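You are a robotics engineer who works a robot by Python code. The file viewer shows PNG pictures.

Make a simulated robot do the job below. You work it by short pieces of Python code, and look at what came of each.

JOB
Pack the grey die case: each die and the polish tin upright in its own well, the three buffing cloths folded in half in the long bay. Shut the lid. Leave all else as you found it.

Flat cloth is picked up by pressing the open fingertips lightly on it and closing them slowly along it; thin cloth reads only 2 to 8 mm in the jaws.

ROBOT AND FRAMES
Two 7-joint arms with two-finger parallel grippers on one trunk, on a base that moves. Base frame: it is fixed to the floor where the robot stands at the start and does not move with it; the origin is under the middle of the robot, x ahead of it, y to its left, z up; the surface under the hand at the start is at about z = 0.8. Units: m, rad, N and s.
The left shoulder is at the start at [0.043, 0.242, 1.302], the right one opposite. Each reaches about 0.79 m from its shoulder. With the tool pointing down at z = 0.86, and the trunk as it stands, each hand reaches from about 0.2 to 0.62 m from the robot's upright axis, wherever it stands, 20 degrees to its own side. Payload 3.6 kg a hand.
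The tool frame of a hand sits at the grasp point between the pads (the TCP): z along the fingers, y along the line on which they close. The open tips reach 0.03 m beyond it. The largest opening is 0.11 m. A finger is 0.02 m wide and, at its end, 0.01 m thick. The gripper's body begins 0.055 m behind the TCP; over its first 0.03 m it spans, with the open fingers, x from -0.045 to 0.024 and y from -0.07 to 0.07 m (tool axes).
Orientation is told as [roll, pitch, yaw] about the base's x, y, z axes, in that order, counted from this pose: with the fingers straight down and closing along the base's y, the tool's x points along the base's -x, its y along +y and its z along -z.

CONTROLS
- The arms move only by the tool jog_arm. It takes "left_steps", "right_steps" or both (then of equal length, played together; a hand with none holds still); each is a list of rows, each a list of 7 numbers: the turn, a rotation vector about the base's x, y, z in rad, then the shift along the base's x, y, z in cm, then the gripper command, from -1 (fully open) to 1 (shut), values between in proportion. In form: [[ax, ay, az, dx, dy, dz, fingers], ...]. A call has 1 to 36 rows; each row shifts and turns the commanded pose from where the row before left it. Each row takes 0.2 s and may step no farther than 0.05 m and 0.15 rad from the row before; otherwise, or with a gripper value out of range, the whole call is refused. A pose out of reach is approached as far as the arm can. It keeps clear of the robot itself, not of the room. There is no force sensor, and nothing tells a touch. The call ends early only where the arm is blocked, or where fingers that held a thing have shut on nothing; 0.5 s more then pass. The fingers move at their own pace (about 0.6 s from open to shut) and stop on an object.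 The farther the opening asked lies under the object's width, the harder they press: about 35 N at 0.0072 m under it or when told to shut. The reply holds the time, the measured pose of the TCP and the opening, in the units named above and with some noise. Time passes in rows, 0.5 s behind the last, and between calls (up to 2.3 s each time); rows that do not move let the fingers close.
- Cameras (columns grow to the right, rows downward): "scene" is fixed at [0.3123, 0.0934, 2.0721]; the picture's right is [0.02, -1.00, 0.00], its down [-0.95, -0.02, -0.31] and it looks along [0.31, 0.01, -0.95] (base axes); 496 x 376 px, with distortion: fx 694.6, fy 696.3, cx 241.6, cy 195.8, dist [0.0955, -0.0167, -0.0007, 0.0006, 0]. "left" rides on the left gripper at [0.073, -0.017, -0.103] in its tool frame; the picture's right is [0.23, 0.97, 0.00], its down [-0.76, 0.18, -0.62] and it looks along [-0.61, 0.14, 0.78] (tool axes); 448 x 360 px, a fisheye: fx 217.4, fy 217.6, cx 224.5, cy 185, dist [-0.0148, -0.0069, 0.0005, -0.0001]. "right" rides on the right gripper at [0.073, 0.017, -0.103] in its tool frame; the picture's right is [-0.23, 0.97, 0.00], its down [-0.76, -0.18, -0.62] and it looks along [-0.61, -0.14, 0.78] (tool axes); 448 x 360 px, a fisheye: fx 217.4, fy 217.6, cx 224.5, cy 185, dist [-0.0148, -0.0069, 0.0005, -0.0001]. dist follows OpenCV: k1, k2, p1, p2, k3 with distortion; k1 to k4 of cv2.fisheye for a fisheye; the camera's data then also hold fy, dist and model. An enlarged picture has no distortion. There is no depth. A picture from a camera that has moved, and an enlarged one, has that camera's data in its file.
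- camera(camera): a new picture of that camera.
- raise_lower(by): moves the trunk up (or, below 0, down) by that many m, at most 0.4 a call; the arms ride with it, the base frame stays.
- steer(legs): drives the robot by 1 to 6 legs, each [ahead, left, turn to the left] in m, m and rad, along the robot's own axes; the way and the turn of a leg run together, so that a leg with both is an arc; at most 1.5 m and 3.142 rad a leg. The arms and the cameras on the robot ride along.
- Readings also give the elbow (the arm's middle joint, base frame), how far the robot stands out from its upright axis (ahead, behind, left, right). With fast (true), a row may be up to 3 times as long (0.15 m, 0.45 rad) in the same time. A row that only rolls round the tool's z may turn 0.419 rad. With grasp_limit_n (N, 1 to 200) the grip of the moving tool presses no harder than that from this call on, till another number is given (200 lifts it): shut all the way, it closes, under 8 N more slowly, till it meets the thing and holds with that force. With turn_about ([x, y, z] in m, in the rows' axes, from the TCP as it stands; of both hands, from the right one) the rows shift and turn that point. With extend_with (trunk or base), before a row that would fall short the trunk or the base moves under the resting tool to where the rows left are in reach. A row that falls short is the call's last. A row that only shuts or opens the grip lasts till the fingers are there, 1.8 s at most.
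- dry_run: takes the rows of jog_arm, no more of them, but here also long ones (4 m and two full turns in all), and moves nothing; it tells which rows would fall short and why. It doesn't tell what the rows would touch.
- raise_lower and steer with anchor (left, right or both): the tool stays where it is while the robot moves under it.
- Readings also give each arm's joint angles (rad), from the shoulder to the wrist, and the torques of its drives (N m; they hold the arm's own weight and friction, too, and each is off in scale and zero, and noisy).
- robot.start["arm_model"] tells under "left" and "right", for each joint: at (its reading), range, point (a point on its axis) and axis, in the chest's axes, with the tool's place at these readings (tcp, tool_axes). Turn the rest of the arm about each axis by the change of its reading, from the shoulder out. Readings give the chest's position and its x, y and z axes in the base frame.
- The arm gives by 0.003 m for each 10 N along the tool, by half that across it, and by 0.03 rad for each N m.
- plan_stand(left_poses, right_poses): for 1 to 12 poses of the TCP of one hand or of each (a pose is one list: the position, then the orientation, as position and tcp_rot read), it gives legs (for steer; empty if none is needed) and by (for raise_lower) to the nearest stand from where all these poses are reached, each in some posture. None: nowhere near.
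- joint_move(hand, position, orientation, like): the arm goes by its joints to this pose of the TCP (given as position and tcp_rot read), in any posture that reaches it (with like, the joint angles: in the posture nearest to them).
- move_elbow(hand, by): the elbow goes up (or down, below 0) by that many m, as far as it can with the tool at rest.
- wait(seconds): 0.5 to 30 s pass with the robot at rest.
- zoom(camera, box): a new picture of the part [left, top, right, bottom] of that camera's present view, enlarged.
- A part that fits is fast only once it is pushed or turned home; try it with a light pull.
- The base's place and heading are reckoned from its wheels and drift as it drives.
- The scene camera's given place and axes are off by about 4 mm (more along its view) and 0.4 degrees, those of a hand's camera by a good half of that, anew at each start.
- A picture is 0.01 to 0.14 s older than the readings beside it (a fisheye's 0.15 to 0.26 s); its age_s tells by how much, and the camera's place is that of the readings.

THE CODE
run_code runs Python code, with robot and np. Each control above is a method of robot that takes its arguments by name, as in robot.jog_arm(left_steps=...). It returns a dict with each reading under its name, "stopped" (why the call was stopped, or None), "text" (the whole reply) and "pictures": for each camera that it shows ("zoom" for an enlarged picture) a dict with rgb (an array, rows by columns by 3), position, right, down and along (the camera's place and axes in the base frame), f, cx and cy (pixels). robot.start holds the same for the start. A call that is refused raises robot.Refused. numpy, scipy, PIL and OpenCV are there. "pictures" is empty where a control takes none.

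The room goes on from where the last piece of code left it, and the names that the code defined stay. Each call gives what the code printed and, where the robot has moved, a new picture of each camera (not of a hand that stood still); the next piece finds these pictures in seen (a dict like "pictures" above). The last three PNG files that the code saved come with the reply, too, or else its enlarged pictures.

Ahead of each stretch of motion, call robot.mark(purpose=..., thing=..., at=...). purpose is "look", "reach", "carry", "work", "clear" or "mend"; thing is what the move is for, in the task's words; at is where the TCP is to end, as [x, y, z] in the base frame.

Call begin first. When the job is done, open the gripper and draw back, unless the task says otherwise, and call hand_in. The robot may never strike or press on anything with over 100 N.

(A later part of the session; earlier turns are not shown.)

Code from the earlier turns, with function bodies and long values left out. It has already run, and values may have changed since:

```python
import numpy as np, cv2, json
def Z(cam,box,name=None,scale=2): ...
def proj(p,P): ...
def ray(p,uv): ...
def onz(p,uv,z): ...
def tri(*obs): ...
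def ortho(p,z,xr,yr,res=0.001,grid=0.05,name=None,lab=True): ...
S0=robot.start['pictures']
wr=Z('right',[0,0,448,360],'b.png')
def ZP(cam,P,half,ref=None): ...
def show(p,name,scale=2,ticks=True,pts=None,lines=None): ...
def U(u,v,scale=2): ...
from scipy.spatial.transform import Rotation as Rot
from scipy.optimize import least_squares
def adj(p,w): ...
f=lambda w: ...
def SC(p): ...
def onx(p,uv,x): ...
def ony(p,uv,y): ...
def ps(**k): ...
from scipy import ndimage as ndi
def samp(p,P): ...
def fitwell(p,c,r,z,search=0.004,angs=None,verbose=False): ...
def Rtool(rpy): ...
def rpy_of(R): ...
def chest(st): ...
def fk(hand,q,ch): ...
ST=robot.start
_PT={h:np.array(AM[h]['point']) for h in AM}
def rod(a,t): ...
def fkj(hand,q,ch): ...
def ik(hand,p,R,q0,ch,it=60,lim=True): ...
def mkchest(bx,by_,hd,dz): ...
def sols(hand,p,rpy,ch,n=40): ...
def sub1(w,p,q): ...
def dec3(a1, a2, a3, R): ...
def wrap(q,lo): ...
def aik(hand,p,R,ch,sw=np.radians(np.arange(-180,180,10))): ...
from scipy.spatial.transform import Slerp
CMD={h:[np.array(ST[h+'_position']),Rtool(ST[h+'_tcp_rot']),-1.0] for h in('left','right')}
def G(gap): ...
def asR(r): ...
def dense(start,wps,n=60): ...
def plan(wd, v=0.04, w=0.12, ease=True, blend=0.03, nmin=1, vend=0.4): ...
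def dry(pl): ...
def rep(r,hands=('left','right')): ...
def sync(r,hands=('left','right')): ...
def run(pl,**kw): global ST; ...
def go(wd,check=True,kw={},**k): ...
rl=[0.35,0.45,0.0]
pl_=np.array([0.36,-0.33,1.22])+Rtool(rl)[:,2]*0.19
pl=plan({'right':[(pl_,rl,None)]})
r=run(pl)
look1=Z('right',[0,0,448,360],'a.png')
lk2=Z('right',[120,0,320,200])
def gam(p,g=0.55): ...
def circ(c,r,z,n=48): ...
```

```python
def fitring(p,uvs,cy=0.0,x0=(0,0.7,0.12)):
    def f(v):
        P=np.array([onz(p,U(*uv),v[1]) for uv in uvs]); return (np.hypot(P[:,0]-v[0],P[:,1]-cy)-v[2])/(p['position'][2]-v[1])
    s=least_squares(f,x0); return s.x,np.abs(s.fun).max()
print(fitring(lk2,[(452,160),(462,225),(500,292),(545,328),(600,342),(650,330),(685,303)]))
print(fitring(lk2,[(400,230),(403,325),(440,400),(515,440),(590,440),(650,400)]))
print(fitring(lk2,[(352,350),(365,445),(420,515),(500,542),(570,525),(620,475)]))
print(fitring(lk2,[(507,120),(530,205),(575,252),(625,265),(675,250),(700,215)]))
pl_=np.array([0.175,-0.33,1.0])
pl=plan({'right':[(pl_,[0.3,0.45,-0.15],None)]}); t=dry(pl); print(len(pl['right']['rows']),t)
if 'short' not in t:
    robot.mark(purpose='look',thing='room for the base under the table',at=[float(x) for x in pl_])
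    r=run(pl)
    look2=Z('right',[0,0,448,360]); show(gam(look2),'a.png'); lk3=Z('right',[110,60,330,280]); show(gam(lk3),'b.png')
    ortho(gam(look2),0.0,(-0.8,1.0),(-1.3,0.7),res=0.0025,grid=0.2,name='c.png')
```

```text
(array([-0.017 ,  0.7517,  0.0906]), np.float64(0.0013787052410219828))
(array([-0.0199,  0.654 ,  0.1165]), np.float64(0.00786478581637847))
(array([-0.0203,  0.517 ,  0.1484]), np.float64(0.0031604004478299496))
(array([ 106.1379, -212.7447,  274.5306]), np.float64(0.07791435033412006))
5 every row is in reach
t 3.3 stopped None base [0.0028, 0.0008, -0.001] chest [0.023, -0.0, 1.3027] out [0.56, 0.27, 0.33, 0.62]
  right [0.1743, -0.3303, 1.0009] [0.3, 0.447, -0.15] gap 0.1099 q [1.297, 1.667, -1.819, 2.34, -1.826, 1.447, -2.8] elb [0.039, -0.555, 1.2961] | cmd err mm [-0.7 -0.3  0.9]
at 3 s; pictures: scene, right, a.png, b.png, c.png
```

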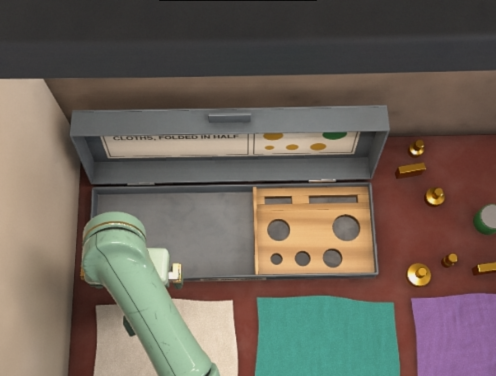

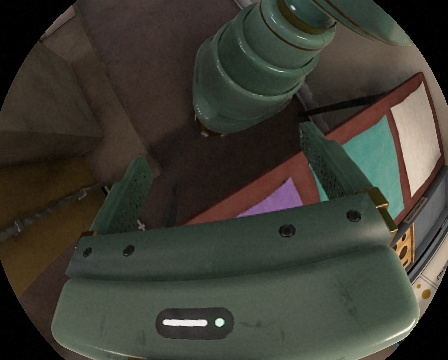

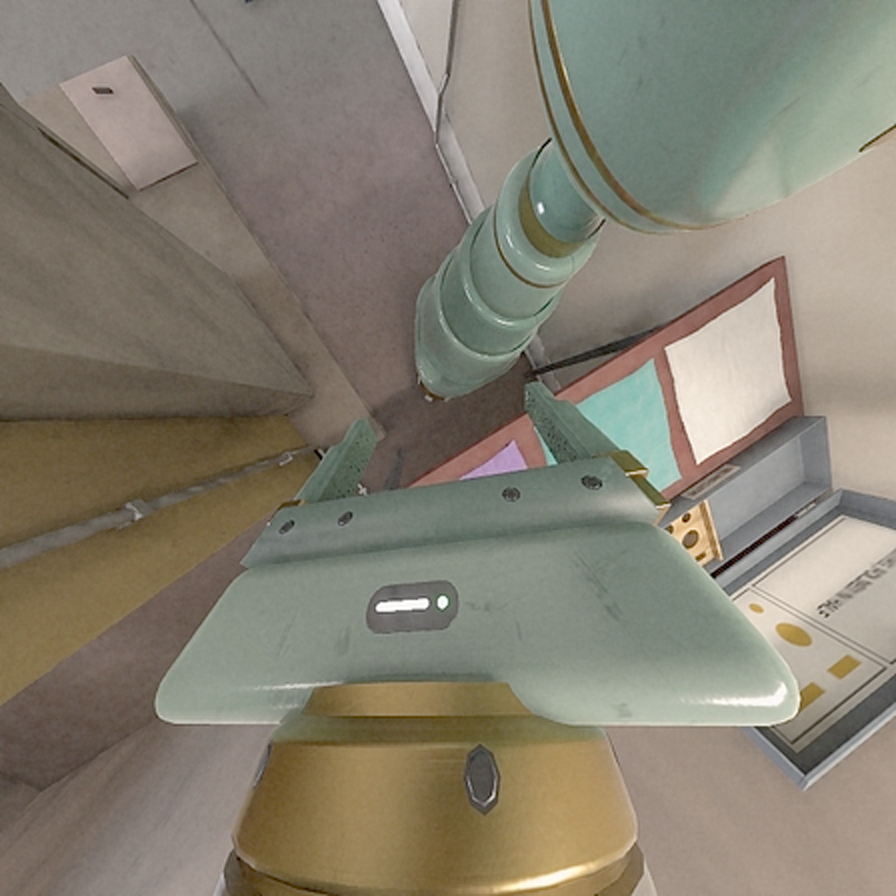

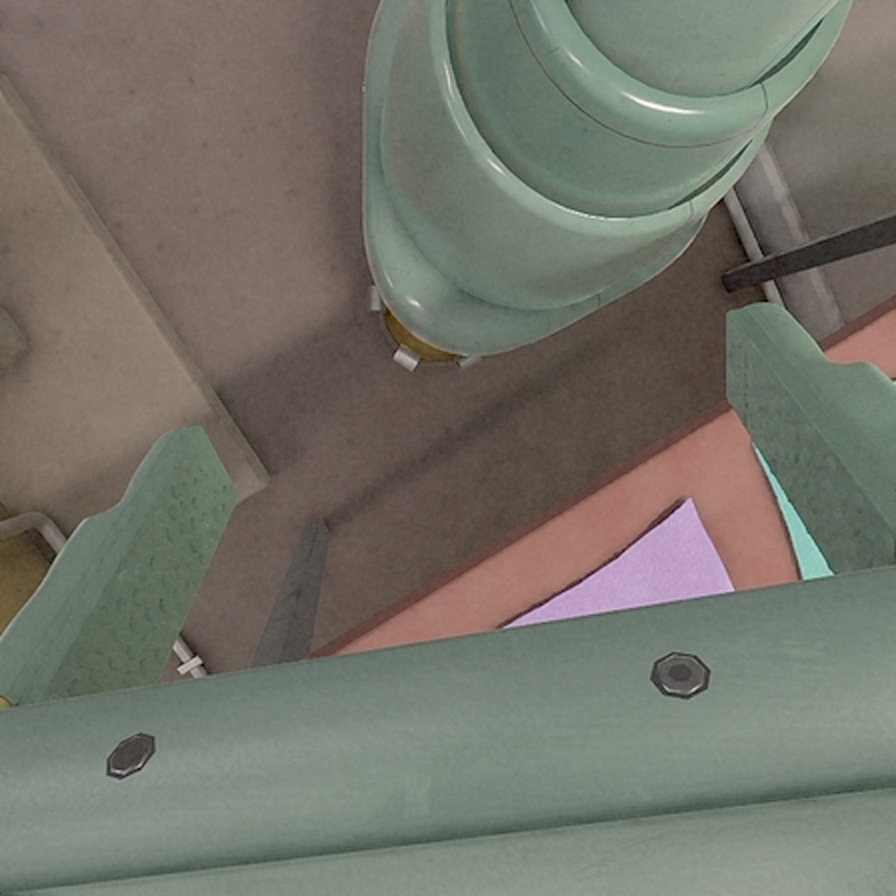

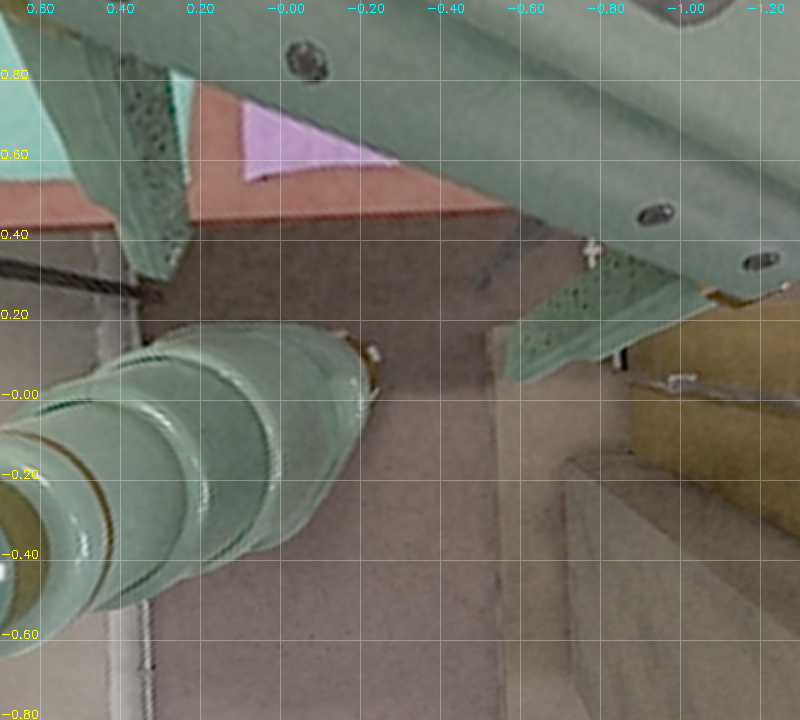

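```python
print('plate corner',tri((look1,U(637,172)),(look2,U(862,150))))
c1=[(432,90),(445,125),(470,170),(500,202),(530,219),(560,226),(590,222)]
c2=[(533,0),(540,60),(556,120),(580,175),(610,212),(640,228),(680,230)]
# plane height where both ring traces agree
for z in np.arange(0.86,1.06,0.02):
    A=np.array([onz(look1,U(*u),z) for u in c1]);B=np.array([onz(look2,U(*u),z) for u in c2])
    print(round(z,2),A[:,:2].round(3).tolist(),'\n    ',B[:,:2].round(3).tolist())
# silhouette of chest front in look2 against plane y=0
for uv in [(700,228),(750,205),(800,175),(850,146),(890,122)]: print(ony(look2,U(*uv),0.0),end=' ')
print()
for uv in [(600,222),(650,195),(750,110),(870,5)]: print(ony(look1,U(*uv),0.05),end=' ')
print('\nlegs',onz(lk3,U(727,282),0),onz(lk3,U(318,520),0),'plinth',onz(lk3,U(270,484),0))
print('table corners',onz(look2,U(782,257),0.8),onz(look1,U(684,289),0.8),onz(look1,U(265,466),0.8), onz(wr,U(139,235),0.8))
print(look2['position'])
```

```text
plate corner (array([ 0.1411, -0.0282,  1.0141]), array([0.0003, 0.0003]))
0.86 [[-0.104, -0.095], [-0.068, -0.091], [-0.016, -0.074], [0.028, -0.042], [0.057, -0.001], [0.076, 0.046], [0.082, 0.1]] 
     [[-0.152, -0.031], [-0.107, -0.042], [-0.055, -0.044], [0.002, -0.034], [0.051, -0.009], [0.083, 0.027], [0.107, 0.084]]
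0.88 [[-0.082, -0.106], [-0.048, -0.103], [0.001, -0.087], [0.042, -0.057], [0.07, -0.019], [0.088, 0.026], [0.093, 0.077]] 
     [[-0.129, -0.054], [-0.088, -0.064], [-0.039, -0.066], [0.013, -0.057], [0.059, -0.034], [0.088, -0.001], [0.111, 0.052]]
0.9 [[-0.059, -0.118], [-0.027, -0.115], [0.018, -0.1], [0.056, -0.072], [0.082, -0.036], [0.099, 0.005], [0.104, 0.053]] 
     [[-0.106, -0.077], [-0.068, -0.087], [-0.024, -0.088], [0.025, -0.08], [0.066, -0.059], [0.093, -0.029], [0.114, 0.02]]
0.92 [[-0.037, -0.13], [-0.007, -0.127], [0.035, -0.113], [0.071, -0.087], [0.095, -0.054], [0.11, -0.015], [0.115, 0.029]] 
     [[-0.083, -0.101], [-0.049, -0.109], [-0.008, -0.111], [0.036, -0.103], [0.074, -0.084], [0.098, -0.056], [0.117, -0.012]]
0.94 [[-0.014, -0.142], [0.013, -0.139], [0.052, -0.126], [0.085, -0.102], [0.107, -0.071], [0.122, -0.036], [0.126, 0.005]] 
     [[-0.061, -0.124], [-0.029, -0.132], [0.007, -0.133], [0.047, -0.126], [0.081, -0.109], [0.103, -0.084], [0.121, -0.044]]
0.96 [[0.008, -0.153], [0.033, -0.151], [0.069, -0.139], [0.1, -0.117], [0.12, -0.089], [0.133, -0.056], [0.137, -0.018]] 
     [[-0.038, -0.147], [-0.01, -0.154], [0.023, -0.156], [0.058, -0.15], [0.089, -0.134], [0.109, -0.112], [0.124, -0.076]]
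0.98 [[0.031, -0.165], [0.054, -0.163], [0.087, -0.152], [0.114, -0.132], [0.133, -0.106], [0.144, -0.077], [0.148, -0.042]] 
     [[-0.015, -0.171], [0.01, -0.177], [0.038, -0.178], [0.069, -0.173], [0.096, -0.159], [0.114, -0.14], [0.127, -0.108]]
1.0 [[0.054, -0.177], [0.074, -0.174], [0.104, -0.165], [0.128, -0.147], [0.145, -0.124], [0.156, -0.097], [0.159, -0.066]] 
     [[0.008, -0.194], [0.029, -0.2], [0.054, -0.2], [0.081, -0.196], [0.104, -0.184], [0.119, -0.167], [0.13, -0.14]]
1.02 [[0.076, -0.188], [0.094, -0.186], [0.121, -0.178], [0.143, -0.162], [0.158, -0.141], [0.167, -0.117], [0.17, -0.09]] 
     [[0.031, -0.218], [0.048, -0.222], [0.069, -0.223], [0.092, -0.219], [0.111, -0.209], [0.124, -0.195], [0.134, -0.172]]
1.04 [[0.099, -0.2], [0.115, -0.198], [0.138, -0.191], [0.157, -0.177], [0.17, -0.159], [0.179, -0.138], [0.181, -0.114]] 
     [[0.053, -0.241], [0.068, -0.245], [0.085, -0.245], [0.103, -0.242], [0.119, -0.234], [0.129, -0.223], [0.137, -0.204]]
1.06 [[0.121, -0.212], [0.135, -0.21], [0.155, -0.204], [0.172, -0.192], [0.183, -0.176], [0.19, -0.158], [0.192, -0.137]] 
     [[0.076, -0.264], [0.087, -0.267], [0.1, -0.268], [0.114, -0.265], [0.126, -0.259], [0.134, -0.25], [0.14, -0.236]]
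[0.1256 0.     0.9268] [0.1322 0.     0.9581] [0.1328 0.     0.9821] [0.1339 0.     1.0006] [0.1341 0.     1.0126] 
[0.1155 0.05   0.9153] [0.134  0.05   0.9706] [0.1372 0.05   1.0379] [0.138  0.05   1.0807] 
legs [0.2599 0.3026 0.    ] [ 0.2771 -0.4831  0.    ] plinth [ 0.1906 -0.5185  0.    ]
table corners [0.2191 0.3761 0.8   ] [0.2185 0.3768 0.8   ] [ 0.2534 -0.5197  0.8   ] [ 0.2565 -0.5269  0.8   ]
[ 0.1511 -0.3412  1.1257]
at 3 s; pictures: none, as the robot has not moved
```

```python
def segdist_box(a,b,ch):
    c,C=ch; t=np.linspace(0,1,12)[:,None]; P=(a+(b-a)*t-c)@C
    # chest as rounded box in chest axes
    half=np.array([0.065,0.095,0.17]); cen=np.array([0.012,0,-0.17]); d=np.maximum(np.abs(P-cen)-half,0)
    return np.linalg.norm(d,axis=1).min()-0.06
def rate(hand,s,p,R,ch):
    S=ch[1]@_PT[hand][1]+ch[0]
    body=min(segdist_box(S+(s['e']-S)*0.5,s['e'],ch),segdist_box(s['e'],s['w'],ch),segdist_box(s['w'],np.array(p)-R[:,2]*0.06,ch))-0.045
    wall=0.385-max(s['e'][1],s['w'][1])-0.055
    return body,wall
def table(hand,name,p,rpy,ch,mm=0.12):
    R=asR(rpy); o=aik(hand,p,R,ch); out={}
    for s in o:
        b,w=rate(hand,s,p,R,ch)
        if s['m']>mm and b>0.01 and w>0 and s['e'][2]>0.93 and s['q'][0]>-0.6: out.setdefault(('+' if s['q'][5]>0 else '-')+('p' if s['q'][4]>0 else 'n')+('p' if s['q'][6]>0 else 'n'),[]).append(s['sw'])
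    print('  %-14s'%name,{k:(min(v),max(v)) for k,v in out.items()}, '' if o else 'no ik')
st=mkchest(0.12,-0.10,np.radians(20),-0.04)
for pit in(0,-0.25,-0.45):
  print('pitch',pit)
  for nm,p in dict(d4=(.566,-.231),d1=(.594,-.288),d3=(.716,-.269),d2=(.812,-.241),tin=(.67,-.365),sb=(.766,-.225),lb=(.59,-.38),w1=(.589,.03),w4=(.644,.026),wt=(.65,-.1),ss=(.702,.027),ls=(.705,-.077)).items():
    R=Rtool([0,pit,0]); table('right',nm,np.array([*p,0.826])-R[:,2]*0.03,R,st)
```

```text
pitch 0
  d4             {'-pp': (-10, 120), '+pp': (-10, 20), '+nn': (80, 120)} 
  d1             {'-pp': (-10, 120), '+pp': (-10, 30), '+nn': (80, 120)} 
  d3             {'-nn': (-130, -120), '+pp': (-130, 20), '-pp': (-40, 130), '+nn': (80, 130)} 
  d2             {'-np': (-130, -30), '+pp': (-130, 0), '-pp': (-20, 130)} 
  tin            {'-nn': (-130, -50), '+pp': (-130, 20), '-pp': (-40, 120), '+nn': (90, 120)} 
  sb             {'-nn': (-130, -110), '+pp': (-130, 10), '-np': (-100, -40), '-pp': (-30, 130), '+nn': (90, 130)} 
  lb             {'-nn': (-130, -110), '+pp': (-130, 30), '-pp': (-30, 120), '+nn': (80, 120)} 
  w1             {'-pp': (10, 130), '+nn': (70, 130)} 
  w4             {'-pp': (0, 130), '+nn': (70, 130)} 
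  wt             {'-pp': (-10, 130), '+pp': (-10, 10), '+nn': (70, 130)} 
  ss             {'-pp': (-10, 130), '+nn': (60, 130)} 
  ls             {'-pp': (-20, 130), '+pp': (-20, -10), '+nn': (70, 130)} 
pitch -0.25
  d4             {'-pp': (0, 120), '+pp': (0, 10), '+nn': (120, 120)} 
  d1             {'-pp': (0, 120), '+pp': (0, 20), '+nn': (110, 120)} 
  d3             {'-pp': (-30, 130), '+pp': (-30, 20), '+nn': (80, 130)} 
  d2             {'-nn': (-130, -70), '+pp': (-130, 10), '-np': (-60, -40), '-pp': (-30, 130), '+nn': (70, 130)} 
  tin            {'-nn': (-130, -110), '+pp': (-130, 20), '-pp': (-30, 120), '+nn': (80, 120)} 
  sb             {'-np': (-40, -40), '+pp': (-40, 10), '-pp': (-30, 130), '+nn': (70, 130)} 
  lb             {'-nn': (-120, -120), '+pp': (-120, 20), '-pp': (-10, 120), '+nn': (100, 120)} 
  w1             {'-pp': (10, 130), '+pn': (20, 30), '+nn': (90, 130)} 
  w4             {'-pp': (10, 130), '+pn': (20, 20), '+nn': (80, 130)} 
  wt             {'-pp': (0, 130), '+nn': (90, 130)} 
  ss             {'-pp': (0, 130), '+pn': (20, 20), '+nn': (80, 130)} 
  ls             {'-pp': (-10, 130), '+nn': (80, 130)} 
pitch -0.45
  d4             {'-pp': (0, 120), '+pn': (40, 50)} 
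  d1             {'-pp': (0, 120), '+pp': (0, 10)} 
  d3             {'-pp': (-20, 120), '+pp': (-20, 10), '+nn': (110, 120)} 
  d2             {'-nn': (-130, -130), '+pp': (-130, 0), '-np': (-40, -40), '-pp': (-30, 130), '+nn': (80, 130)} 
  tin            {'-nn': (-120, -120), '+pp': (-120, 0), '-pp': (-20, 120)} 
  sb             {'-pp': (-30, 130), '+pp': (-30, 0), '+nn': (90, 130)} 
  lb             {'-pp': (0, 120), '+pp': (0, 0)} 
  w1             {'-pp': (10, 130), '+pn': (10, 40), '+nn': (100, 130)} 
  w4             {'-pp': (10, 130), '+pn': (10, 40), '+nn': (100, 130)} 
  wt             {'-pp': (0, 120), '+pn': (30, 40), '+nn': (110, 120)} 
  ss             {'-pp': (0, 130), '+pn': (0, 30), '+nn': (90, 130)} 
  ls             {'-pp': (-10, 130), '+pn': (30, 30), '+nn': (100, 130)}
at 3 s; pictures: none, as the robot has not moved
```

```python
def Rw(yaw,pitch=0,roll=0):  # yaw first, then tilt about the base's axes
    return Rot.from_euler('y',pitch).as_matrix()@Rot.from_euler('x',roll).as_matrix()@Rtool([0,0,yaw])
def tipP(p,R): return np.array(p)-R[:,2]*0.03
def both(name,x,yl,yr,z,pit,st,yawl,yawr):
    print(name)
    for h,y,yaw in(('left',yl,yawl),('right',yr,yawr)):
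        R=Rw(yaw,pit); table(h,h,tipP([x,y,z],R),R,st)
h90=np.pi/2
for sd in [(0.12,-0.10,20,-0.04),(0.12,-0.10,10,-0.04),(0.12,-0.03,15,-0.04),(0.10,-0.10,20,0.0)]:
    st=mkchest(sd[0],sd[1],np.radians(sd[2]),sd[3]); print('=====',sd)
    both('white',0.38,0.315,0.125,0.8,0,st,h90,h90)
    both('white up',0.40,0.315,0.125,1.0,0,st,h90,h90)
    both('teal',0.395,0.035,-0.155,0.8,0,st,h90,h90)
    both('bay far',0.69,0.315,0.125,0.96,-0.5,st,h90,h90)
    both('bay near',0.585,0.315,0.125,0.82,-0.5,st,h90,h90)
```

```text
===== (0.12, -0.1, 20, -0.04)
white
  left           {'-pp': (-10, 40), '+pn': (10, 20)} 
  right          {'-pp': (50, 100)} 
white up
  left           {} 
  right          {'-pp': (50, 130), '+np': (70, 70)} 
teal
  left           {'+pn': (10, 30), '+nn': (80, 120), '-pn': (90, 120)} 
  right          {'-pp': (0, 110), '+pp': (0, 30), '+nn': (110, 110)} 
bay far
  left           {'-pp': (-30, 50), '+pn': (-30, 0)} 
  right          {'-pp': (30, 140), '+pp': (30, 40), '+np': (90, 120)} 
bay near
  left           {'-pp': (-20, 40), '+pn': (-20, -20)} 
  right          {'-pp': (40, 110), '+pp': (40, 40)} 
===== (0.12, -0.1, 10, -0.04)
white
  left           {'-pp': (-10, 40), '+pn': (20, 30)} 
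  right          {} 
white up
  left           {} 
  right          {} 
teal
  left           {'+pn': (10, 30), '-pn': (50, 120), '+nn': (90, 110), '+np': (120, 120)} 
  right          {'-pp': (10, 110), '+pp': (10, 30), '+nn': (110, 110)} 
bay far
  left           {'-pp': (-40, 40), '+pn': (-30, 0)} 
  right          {} no ik
bay near
  left           {'-pp': (-30, 40), '+pn': (-20, -20)} 
  right          {} 
===== (0.12, -0.03, 15, -0.04)
white
  left           {'-pp': (0, 20), '+pn': (10, 20)} 
  right          {'-pp': (20, 110), '+pp': (20, 20), '+nn': (110, 110)} 
white up
  left           {} 
  right          {'-pp': (60, 140), '+np': (70, 70)} 
teal
  left           {'+pn': (20, 20), '-pn': (30, 120), '+nn': (80, 120)} 
  right          {'-pn': (0, 0), '+pp': (0, 30), '-pp': (10, 110)} 
bay far
  left           {'-pp': (-20, 20), '+pn': (-20, 0)} 
  right          {'-pp': (20, 140), '+pp': (20, 40), '+np': (90, 110)} 
bay near
  left           {'-pp': (-10, 20), '+pn': (-10, -10)} 
  right          {'-pp': (20, 130), '+pp': (20, 40), '+nn': (130, 130)} 
===== (0.1, -0.1, 20, 0.0)
white
  left           {'-pp': (-10, 50), '+pn': (0, 20)} 
  right          {'-pp': (60, 90)} 
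white up
  left           {} 
  right          {'-pp': (40, 130), '+np': (70, 70)} 
teal
  left           {'-pp': (10, 20), '+pn': (10, 20), '+nn': (80, 120)} 
  right          {'-pn': (0, 0), '+pp': (0, 20), '-pp': (10, 110), '+nn': (110, 110)} 
bay far
  left           {'-pp': (-40, 130), '+pn': (-40, -10), '+nn': (50, 130)} 
  right          {'-pp': (40, 120), '+np': (90, 120)} 
bay near
  left           {'-pp': (-30, 60), '+pn': (-30, -30), '+nn': (60, 60)} 
  right          {'-pp': (70, 90)}
at 3 s; pictures: none, as the robot has not moved
```

```python
def table(hand,name,p,rpy,ch,mm=0.1,only=None):
    R=asR(rpy); o=aik(hand,p,R,ch,np.radians(np.arange(-60,150,5))); out={}
    for s in o:
        b,w=rate(hand,s,p,R,ch)
        if s['m']>mm and b>0.0 and w>0 and s['e'][2]>0.92 and s['q'][0]>-0.6: out.setdefault(('+' if s['q'][5]>0 else '-')+('p' if s['q'][4]>0 else 'n'),[]).append((s['sw'],round(s['q'][6],1)))
    print('  %-10s'%name,{k:(min(v),max(v)) for k,v in out.items()}, '' if o else 'no ik')
def both(name,x,yl,yr,z,pit,st,roll=0):
    for h,y,yaw in(('left',yl,-h90),('right',yr,h90)):
        R=Rw(yaw,pit,roll); table(h,name+' '+h[0],tipP([x,y,z],R),R,st)
np.set_printoptions(legacy='1.25')
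for sd in [(0.12,-0.11,15,-0.04),(0.12,-0.08,15,0.0)]:
    st=mkchest(sd[0],sd[1],np.radians(sd[2]),sd[3]); print('=====',sd)
    both('white',0.38,0.315,0.125,0.8,0,st,0.3)
    both('white up',0.42,0.315,0.125,0.97,-0.5,st,0.3)
    both('teal',0.395,0.035,-0.155,0.8,0,st)
    both('teal up',0.43,0.035,-0.155,0.97,-0.5,st)
    both('bay far',0.69,0.315,0.125,0.96,-0.6,st,0.3)
    both('bay near',0.60,0.315,0.125,0.82,-0.6,st,0.3)
for sd in [(0.08,-0.2,-15,-0.04),(0.10,-0.11,-30,-0.04),(0.04,-0.2,-15,0.0)]:
    st=mkchest(sd[0],sd[1],np.radians(sd[2]),sd[3]); print('=====',sd)
    both('purple',0.405,-0.255,-0.445,0.8,0,st)
    both('purple up',0.43,-0.255,-0.445,0.97,-0.5,st)
ch=chest(ST); q0=np.array(ST['right_joint angles'])
for p1,sw in [([0.371,-0.2755,1.08],80),([0.40,-0.30,1.10],60)]:
    R1=Rtool([0,-0.35,-0.26]); s=[s for s in aik('right',p1,R1,ch) if s['sw']==sw and s['q'][5]<0 and s['q'][0]>0][0]; print(s['q'])
    for t in np.linspace(0,1,11):
        p,R,pts,_=fkj('right',q0+(s['q']-q0)*t,ch); print(round(t,1),p.round(2),R[:,2].round(2),'cam',(p+R@[0.073,0.017,-0.103]).round(2),'e',pts[3].round(2),'off line %.2f'%np.linalg.norm(np.cross(p-CMD['right'][0],(np.array(p1)-CMD['right'][0])/np.linalg.norm(np.array(p1)-CMD['right'][0]))))
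```

```text
===== (0.12, -0.11, 15, -0.04)
  white l    {'-p': ((-10, -1.4), (50, -0.5)), '+p': ((-10, 0.2), (50, 1.1))} 
  white r    {'-p': ((20, 0.4), (110, 0.9)), '+n': ((90, -2.9), (110, -2.6))} 
  white up l {} 
  white up r {'-p': ((30, 0.9), (110, 1.4)), '+p': ((30, 2.2), (55, 2.6)), '+n': ((105, -2.8), (110, -2.7))} 
  teal l     {'-p': ((0, -0.3), (125, 0.4)), '+p': ((0, 0.9), (30, 1.5)), '+n': ((80, 2.5), (110, 2.9))} 
  teal r     {'-p': ((0, 0.2), (120, 1.1)), '+p': ((0, 1.4), (35, 2.2)), '+n': ((100, -2.9), (120, -2.6))} 
  teal up l  {} 
  teal up r  {} no ik
  bay far l  {'-p': ((-25, -1.6), (55, -0.6)), '+p': ((-25, 0.6), (25, 1.2))} 
  bay far r  {'-p': ((15, -0.2), (140, 0.6)), '+p': ((15, 2.0), (25, 2.1)), '+n': ((85, 2.8), (95, 2.9))} 
  bay near l {'-p': ((-20, -1.7), (55, -0.6)), '+p': ((-20, 0.8), (20, 1.3))} 
  bay near r {'-p': ((20, 0.0), (125, 1.0)), '+p': ((20, 2.4), (35, 2.6)), '+n': ((110, -2.8), (125, -2.6))} 
===== (0.12, -0.08, 15, 0.0)
  white l    {'-p': ((-10, -1.4), (45, -0.6)), '+p': ((-10, 0.5), (45, 1.2))} 
  white r    {'-p': ((20, 0.3), (120, 1.0)), '+n': ((90, -2.9), (120, -2.5))} 
  white up l {'-p': ((-5, -1.3), (35, -0.6)), '+p': ((-5, 0.4), (35, 1.1))} 
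  white up r {'-p': ((25, 0.7), (115, 1.5)), '+p': ((25, 2.2), (55, 2.7)), '+n': ((110, -2.6), (115, -2.5))} 
  teal l     {'-p': ((10, -0.2), (120, 0.4)), '+p': ((10, 1.3), (25, 1.6)), '+n': ((75, 2.4), (105, 2.8))} 
  teal r     {'-p': ((-5, -0.2), (115, 1.0)), '+p': ((-5, 1.4), (30, 2.0)), '+n': ((105, -2.9), (115, -2.7))} 
  teal up l  {'-p': ((15, 0.0), (140, 1.3)), '+p': ((15, 1.3), (60, 2.2)), '+n': ((140, -2.5), (140, -2.5))} 
  teal up r  {} no ik
  bay far l  {'-p': ((-20, -1.5), (135, -0.0)), '+p': ((-20, 0.8), (25, 1.3)), '+n': ((135, 2.7), (135, 2.7))} 
  bay far r  {'-p': ((5, -0.4), (140, 0.6)), '+p': ((5, 1.9), (20, 2.1)), '+n': ((90, 2.9), (140, -2.8))} 
  bay near l {'-n': ((-20, -1.6), (-20, -1.6)), '+p': ((-20, 0.9), (25, 1.5)), '-p': ((-15, -1.5), (50, -0.6))} 
  bay near r {'-p': ((15, -0.1), (125, 1.0)), '+p': ((15, 2.4), (30, 2.5)), '+n': ((120, -2.7), (125, -2.6))} 
===== (0.08, -0.2, -15, -0.04)
  purple l   {'-p': ((5, 0.4), (130, 0.8)), '+p': ((5, 1.6), (30, 2.1)), '+n': ((75, 2.9), (130, -2.7))} 
  purple r   {'-p': ((-5, -0.7), (125, -0.0)), '+p': ((-5, 0.6), (30, 1.2)), '+n': ((75, 2.0), (125, 2.6))} 
  purple up l {'-p': ((70, 1.7), (145, 1.5)), '+p': ((70, 2.4), (70, 2.4)), '+n': ((110, -2.8), (145, -2.3))} 
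  purple up r {'-p': ((-5, -0.6), (125, 0.6)), '+p': ((-5, 0.4), (40, 1.4))} 
===== (0.1, -0.11, -30, -0.04)
  purple l   {'-p': ((5, 0.6), (130, 1.0)), '+p': ((5, 1.9), (25, 2.3)), '+n': ((95, -2.9), (130, -2.5))} 
  purple r   {'-p': ((-10, -1.1), (130, -0.6)), '+p': ((-10, 0.3), (25, 0.8)), '+n': ((70, 1.6), (130, 2.2))} 
  purple up l {'-p': ((80, 1.9), (145, 1.6)), '+n': ((100, -2.9), (145, -2.3))} 
  purple up r {'-p': ((-5, -0.9), (125, 0.1)), '+p': ((-5, 0.2), (20, 0.8)), '+n': ((80, 2.0), (125, 2.8))} 
===== (0.04, -0.2, -15, 0.0)
  purple l   {'-p': ((5, 0.1), (125, 0.5)), '+p': ((5, 1.7), (20, 1.9)), '+n': ((70, 2.7), (85, 2.9))} 
  purple r   {'-p': ((-5, -0.9), (130, -0.3)), '+p': ((-5, 0.8), (20, 1.1)), '+n': ((70, 1.8), (130, 2.4))} 
  purple up l {'-p': ((10, 0.5), (145, 1.4)), '+p': ((10, 1.4), (65, 2.5)), '+n': ((110, -2.9), (145, -2.4))} 
  purple up r {'-p': ((-5, -0.9), (125, 0.5)), '+p': ((-5, 0.7), (30, 1.3)), '+n': ((110, 2.8), (115, 2.9))} 
[ 1.0581  1.1467 -1.1082  2.4106  1.6895 -2.0185  2.0951]
0.0 [ 0.17 -0.33  1.  ] [-0.36  0.35 -0.86] cam [ 0.15 -0.34  1.13] e [ 0.04 -0.55  1.3 ] off line 0.00
0.1 [ 0.22 -0.26  1.03] [-0.18  0.63 -0.75] cam [ 0.2  -0.28  1.15] e [ 0.05 -0.55  1.29] off line 0.05
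0.2 [ 0.27 -0.21  1.07] [ 0.04  0.82 -0.57] cam [ 0.27 -0.25  1.19] e [ 0.07 -0.55  1.29] off line 0.09
0.3 [ 0.33 -0.19  1.12] [ 0.28  0.88 -0.37] cam [ 0.33 -0.26  1.22] e [ 0.09 -0.55  1.28] off line 0.11
0.4 [ 0.38 -0.18  1.15] [ 0.52  0.82 -0.24] cam [ 0.39 -0.29  1.22] e [ 0.1  -0.55  1.28] off line 0.10
0.5 [ 0.43 -0.2   1.17] [ 0.72  0.66 -0.21] cam [ 0.41 -0.32  1.2 ] e [ 0.12 -0.54  1.27] off line 0.08
0.6 [ 0.46 -0.22  1.16] [ 0.83  0.46 -0.31] cam [ 0.39 -0.33  1.16] e [ 0.13 -0.54  1.26] off line 0.05
0.7 [ 0.46 -0.24  1.14] [ 0.83  0.28 -0.49] cam [ 0.36 -0.32  1.13] e [ 0.14 -0.54  1.25] off line 0.02
0.8 [ 0.44 -0.26  1.11] [ 0.72  0.13 -0.68] cam [ 0.32 -0.29  1.12] e [ 0.15 -0.53  1.25] off line 0.00
0.9 [ 0.41 -0.27  1.09] [ 0.53  0.01 -0.85] cam [ 0.29 -0.26  1.14] e [ 0.17 -0.52  1.24] off line 0.01
1.0 [ 0.37 -0.28  1.08] [ 0.33 -0.09 -0.94] cam [ 0.28 -0.23  1.15] e [ 0.18 -0.52  1.23] off line 0.00
[ 0.665   0.9552 -0.5074  2.3018  1.883  -2.4379  2.0604]
0.0 [ 0.17 -0.33  1.  ] [-0.36  0.35 -0.86] cam [ 0.15 -0.34  1.13] e [ 0.04 -0.55  1.3 ] off line 0.00
0.1 [ 0.24 -0.26  1.03] [-0.14  0.65 -0.75] cam [ 0.21 -0.28  1.16] e [ 0.06 -0.55  1.29] off line 0.06
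0.2 [ 0.3  -0.2   1.09] [ 0.12  0.84 -0.53] cam [ 0.28 -0.25  1.2 ] e [ 0.08 -0.55  1.28] off line 0.11
0.3 [ 0.37 -0.18  1.14] [ 0.39  0.87 -0.3 ] cam [ 0.35 -0.26  1.24] e [ 0.1  -0.55  1.27] off line 0.13
0.4 [ 0.43 -0.19  1.18] [ 0.65  0.75 -0.14] cam [ 0.41 -0.29  1.25] e [ 0.12 -0.54  1.26] off line 0.12
0.5 [ 0.48 -0.21  1.2 ] [ 0.84  0.53 -0.12] cam [ 0.43 -0.33  1.22] e [ 0.13 -0.54  1.25] off line 0.09
0.6 [ 0.5  -0.24  1.19] [ 0.92  0.29 -0.26] cam [ 0.42 -0.34  1.18] e [ 0.15 -0.53  1.23] off line 0.06
0.7 [ 0.49 -0.27  1.16] [ 0.87  0.11 -0.48] cam [ 0.38 -0.33  1.15] e [ 0.16 -0.52  1.21] off line 0.02
0.8 [ 0.47 -0.28  1.13] [ 0.72 -0.01 -0.7 ] cam [ 0.34 -0.3   1.15] e [ 0.16 -0.51  1.2 ] off line 0.01
0.9 [ 0.43 -0.29  1.11] [ 0.51 -0.06 -0.86] cam [ 0.32 -0.27  1.16] e [ 0.17 -0.5   1.18] off line 0.01
1.0 [ 0.4 -0.3  1.1] [ 0.33 -0.09 -0.94] cam [ 0.3  -0.26  1.17] e [ 0.17 -0.49  1.16] off line 0.00
at 3 s; pictures: none, as the robot has not moved
```

```python
p1=[0.335,-0.35,1.06]; rp1=[0,-0.30,-0.10]
s=[s for s in aik('right',p1,Rtool(rp1),ch) if s['sw']==80 and s['q'][5]<0 and s['q'][0]>0][0]; print(s['q'],s['e'])
for t in np.linspace(0,1,6):
    p,R,pts,_=fkj('right',q0+(s['q']-q0)*t,ch); print(round(t,1),p.round(2),R[:,2].round(2))
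robot.mark(purpose='reach',thing='long bar die',at=p1)
r=robot.joint_move(hand='right',position=p1,orientation=rp1,like=[float(x) for x in s['q']]); ST=r
CMD['right']=[np.array(p1),Rtool(rp1),-1.0]; rep(r); print(r['text'][:200])
```

```text
[ 0.0423  1.318  -0.116   2.4279  1.6252 -1.8106  1.5191] [ 0.0696 -0.5429  1.2198]
0.0 [ 0.17 -0.33  1.  ] [-0.36  0.35 -0.86]
0.2 [ 0.27 -0.22  1.07] [ 0.02  0.81 -0.59]
0.4 [ 0.37 -0.2   1.15] [ 0.51  0.82 -0.26]
0.6 [ 0.44 -0.26  1.16] [ 0.84  0.45 -0.29]
0.8 [ 0.42 -0.32  1.1 ] [ 0.74  0.11 -0.66]
1.0 [ 0.34 -0.35  1.06] [ 0.29 -0.03 -0.96]
t 8.0 stopped None base [0.0028, 0.0008, -0.001] chest [0.0233, -0.0, 1.3028] out [0.56, 0.27, 0.33, 0.62]
  left [0.511, 0.2545, 1.0354] [-0.002, 0.009, 0.002] gap 0.1099 q [0.88, -0.408, 0.565, 1.518, 1.187, 2.749, 1.4] elb [0.273, 0.1322, 1.119] | cmd err mm [-0.1  0.   0.2]
  right [0.3357, -0.3501, 1.0598] [0.004, -0.302, -0.102] gap 0.1099 q [0.058, 1.374, -0.157, 2.431, 1.602, -1.735, 1.513] elb [0.0709, -0.547, 1.236] | cmd err mm [ 0.7 -0.1 -0.2]
time_s: 8.0
left_position: [0.511, 0.2545, 1.0354]
left_tcp_rot: [-0.002, 0.009, 0.002]
left_finger_gap: 0.1099
left_joint angles: [0.88, -0.408, 0.565, 1.518, 1.187, 2.749, 1.4]
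left_joint torques: [
at 8 s; pictures: scene, right
```

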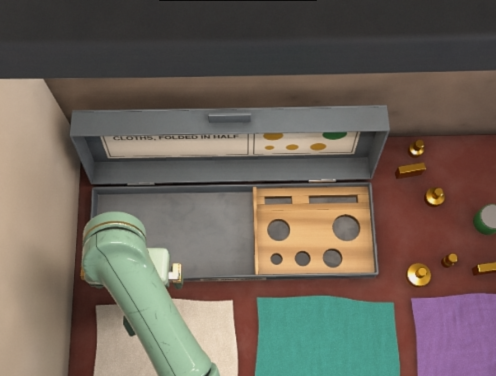

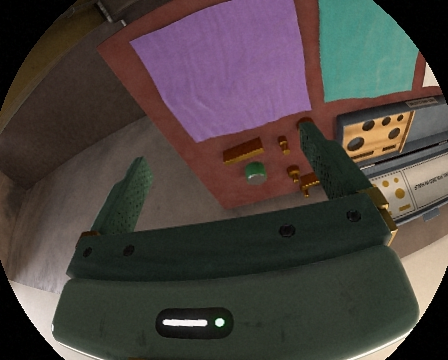

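```python
v1=Z('right',[205,105,335,235]); show(v1,'a.png')
v1b=Z('right',[330,90,448,230]); show(gam(v1b,0.8),'b.png')
sE0=ZP('scene',[0.60,-0.29,0.82],50,S0['scene']); sF0=robot.zoom(camera='scene',box=[0,0,496,376])['pictures']['zoom']
def leg_to(x,y,hd):
    x0,y0,h0=ST['robot x, y, heading']; dh=hd-h0; d=np.array([x-x0,y-y0]); a=-(h0+dh/2)
    l=np.array([[np.cos(a),-np.sin(a)],[np.sin(a),np.cos(a)]])@d/np.sinc(dh/2/np.pi)
    return [float(l[0]),float(l[1]),float(dh)]
lg=leg_to(0.122,-0.10,np.radians(15)); print(lg)
robot.mark(purpose='reach',thing='long bar die',at=[0.536,-0.351,1.02])
r=robot.steer(legs=[lg]); ST=r; sync(r); rep(r); print(r['text'][:150])
```

```text
[0.10538391833234413, -0.11577671507960868, 0.2627993877991494]
t 9.9 stopped None base [0.1206, -0.099, 0.258] chest [0.142, -0.0934, 1.303] out [0.56, 0.31, 0.33, 0.62]
  left [0.5485, 0.2773, 1.0359] [-0.002, 0.007, 0.26] gap 0.1099 q [0.88, -0.408, 0.565, 1.518, 1.187, 2.749, 1.4] elb [0.3511, 0.0979, 1.119] | cmd err mm [0. 0. 0.]
  right [0.5334, -0.3525, 1.0601] [0.002, -0.304, 0.159] gap 0.1099 q [0.056, 1.374, -0.157, 2.431, 1.602, -1.733, 1.511] elb [0.329, -0.6101, 1.236] | cmd err mm [0. 0. 0.]
time_s: 9.9
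left_position: [0.5485, 0.2773, 1.0359]
left_tcp_rot: [-0.002, 0.007, 0.26]
left_finger_gap: 0.1099
left_joint angles: [0.88, -0.408, 0.56
at 10 s; pictures: scene, right, left, a.png, b.png
```

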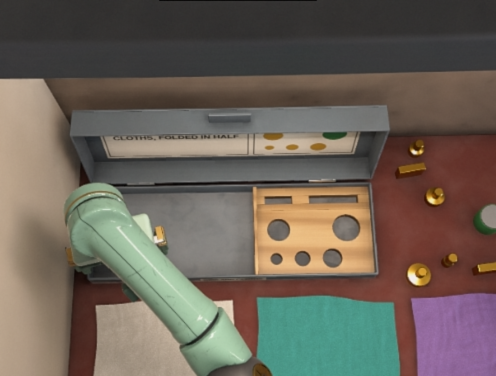

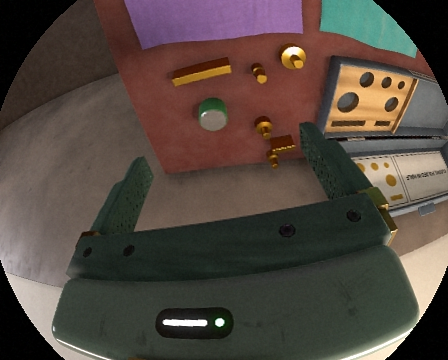

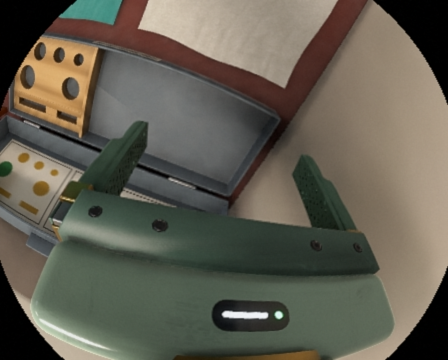

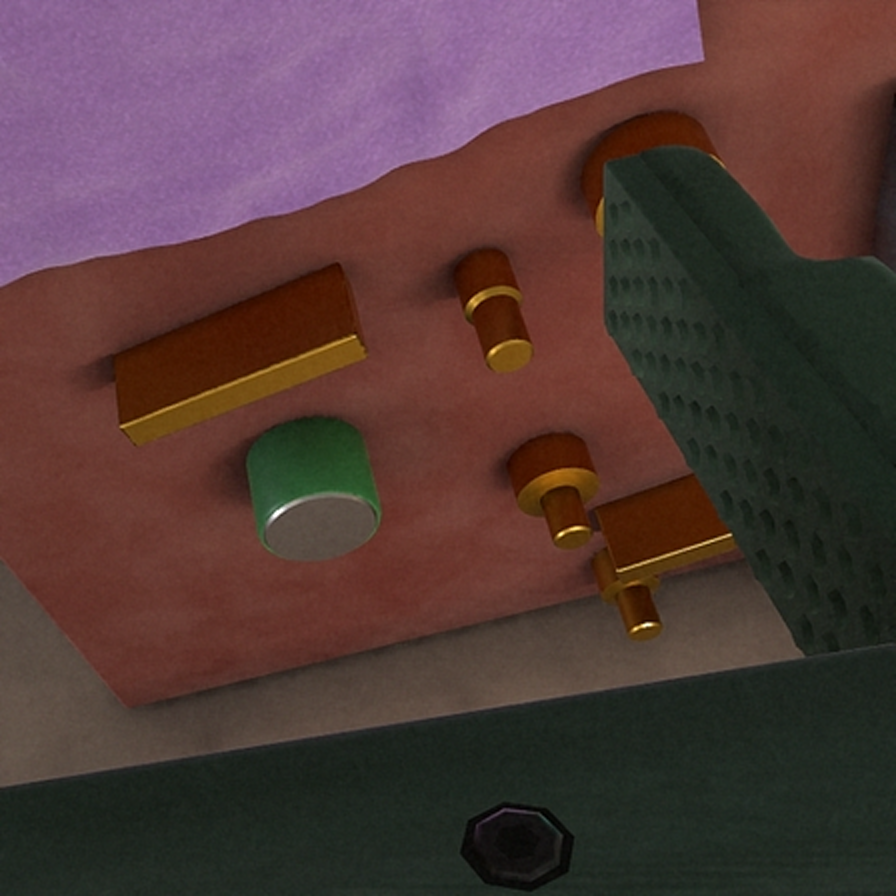

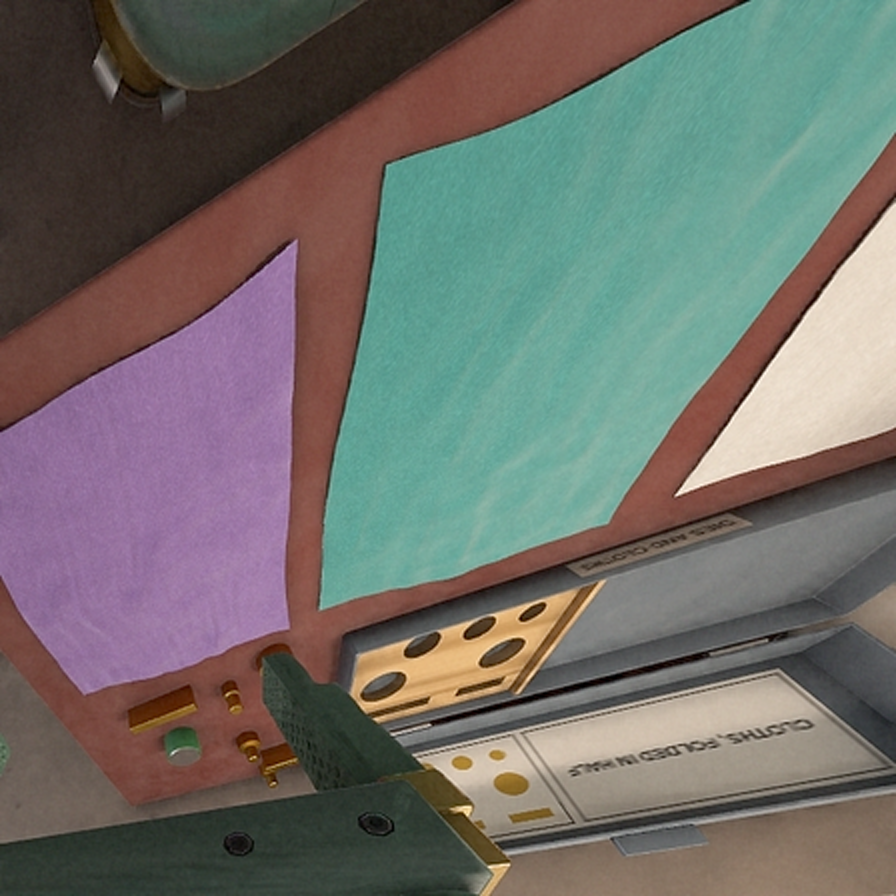

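```python
v2=Z('right',[165,40,315,175]); v2w=Z('right',[320,45,425,140]); 
robot.mark(purpose='reach',thing='long bar die',at=[0.545,-0.35,1.02])
r=robot.raise_lower(by=-0.04); ST=r; sync(r); rep(r); print(r['chest axes'])
v3=ZP('right',[0.62,-0.375,0.82],45); show(v3,'b.png'); show(v2,'a.png')
l3=ZP('left',[0.66,-0.03,0.82],50); show(l3,'c.png');
```

```text
t 11.0 stopped None base [0.1207, -0.0991, 0.258] chest [0.1513, -0.0917, 1.2629] out [0.56, 0.31, 0.32, 0.62]
  left [0.5495, 0.2766, 0.9962] [-0.002, 0.007, 0.26] gap 0.1099 q [0.874, -0.41, 0.541, 1.567, 1.112, 2.84, 1.307] elb [0.3539, 0.0971, 1.073] | cmd err mm [0. 0. 0.]
  right [0.5344, -0.3528, 1.0202] [0.004, -0.302, 0.157] gap 0.1099 q [0.304, 1.538, -0.457, 2.459, 1.545, -1.531, 1.515] elb [0.3411, -0.6128, 1.2439] | cmd err mm [0. 0. 0.]
[[0.9631, 0.2545, -0.0879], [-0.2555, 0.9668, 0.0001], [0.085, 0.0223, 0.9961]]
at 11 s; pictures: scene, right, left, b.png, a.png, c.png
```

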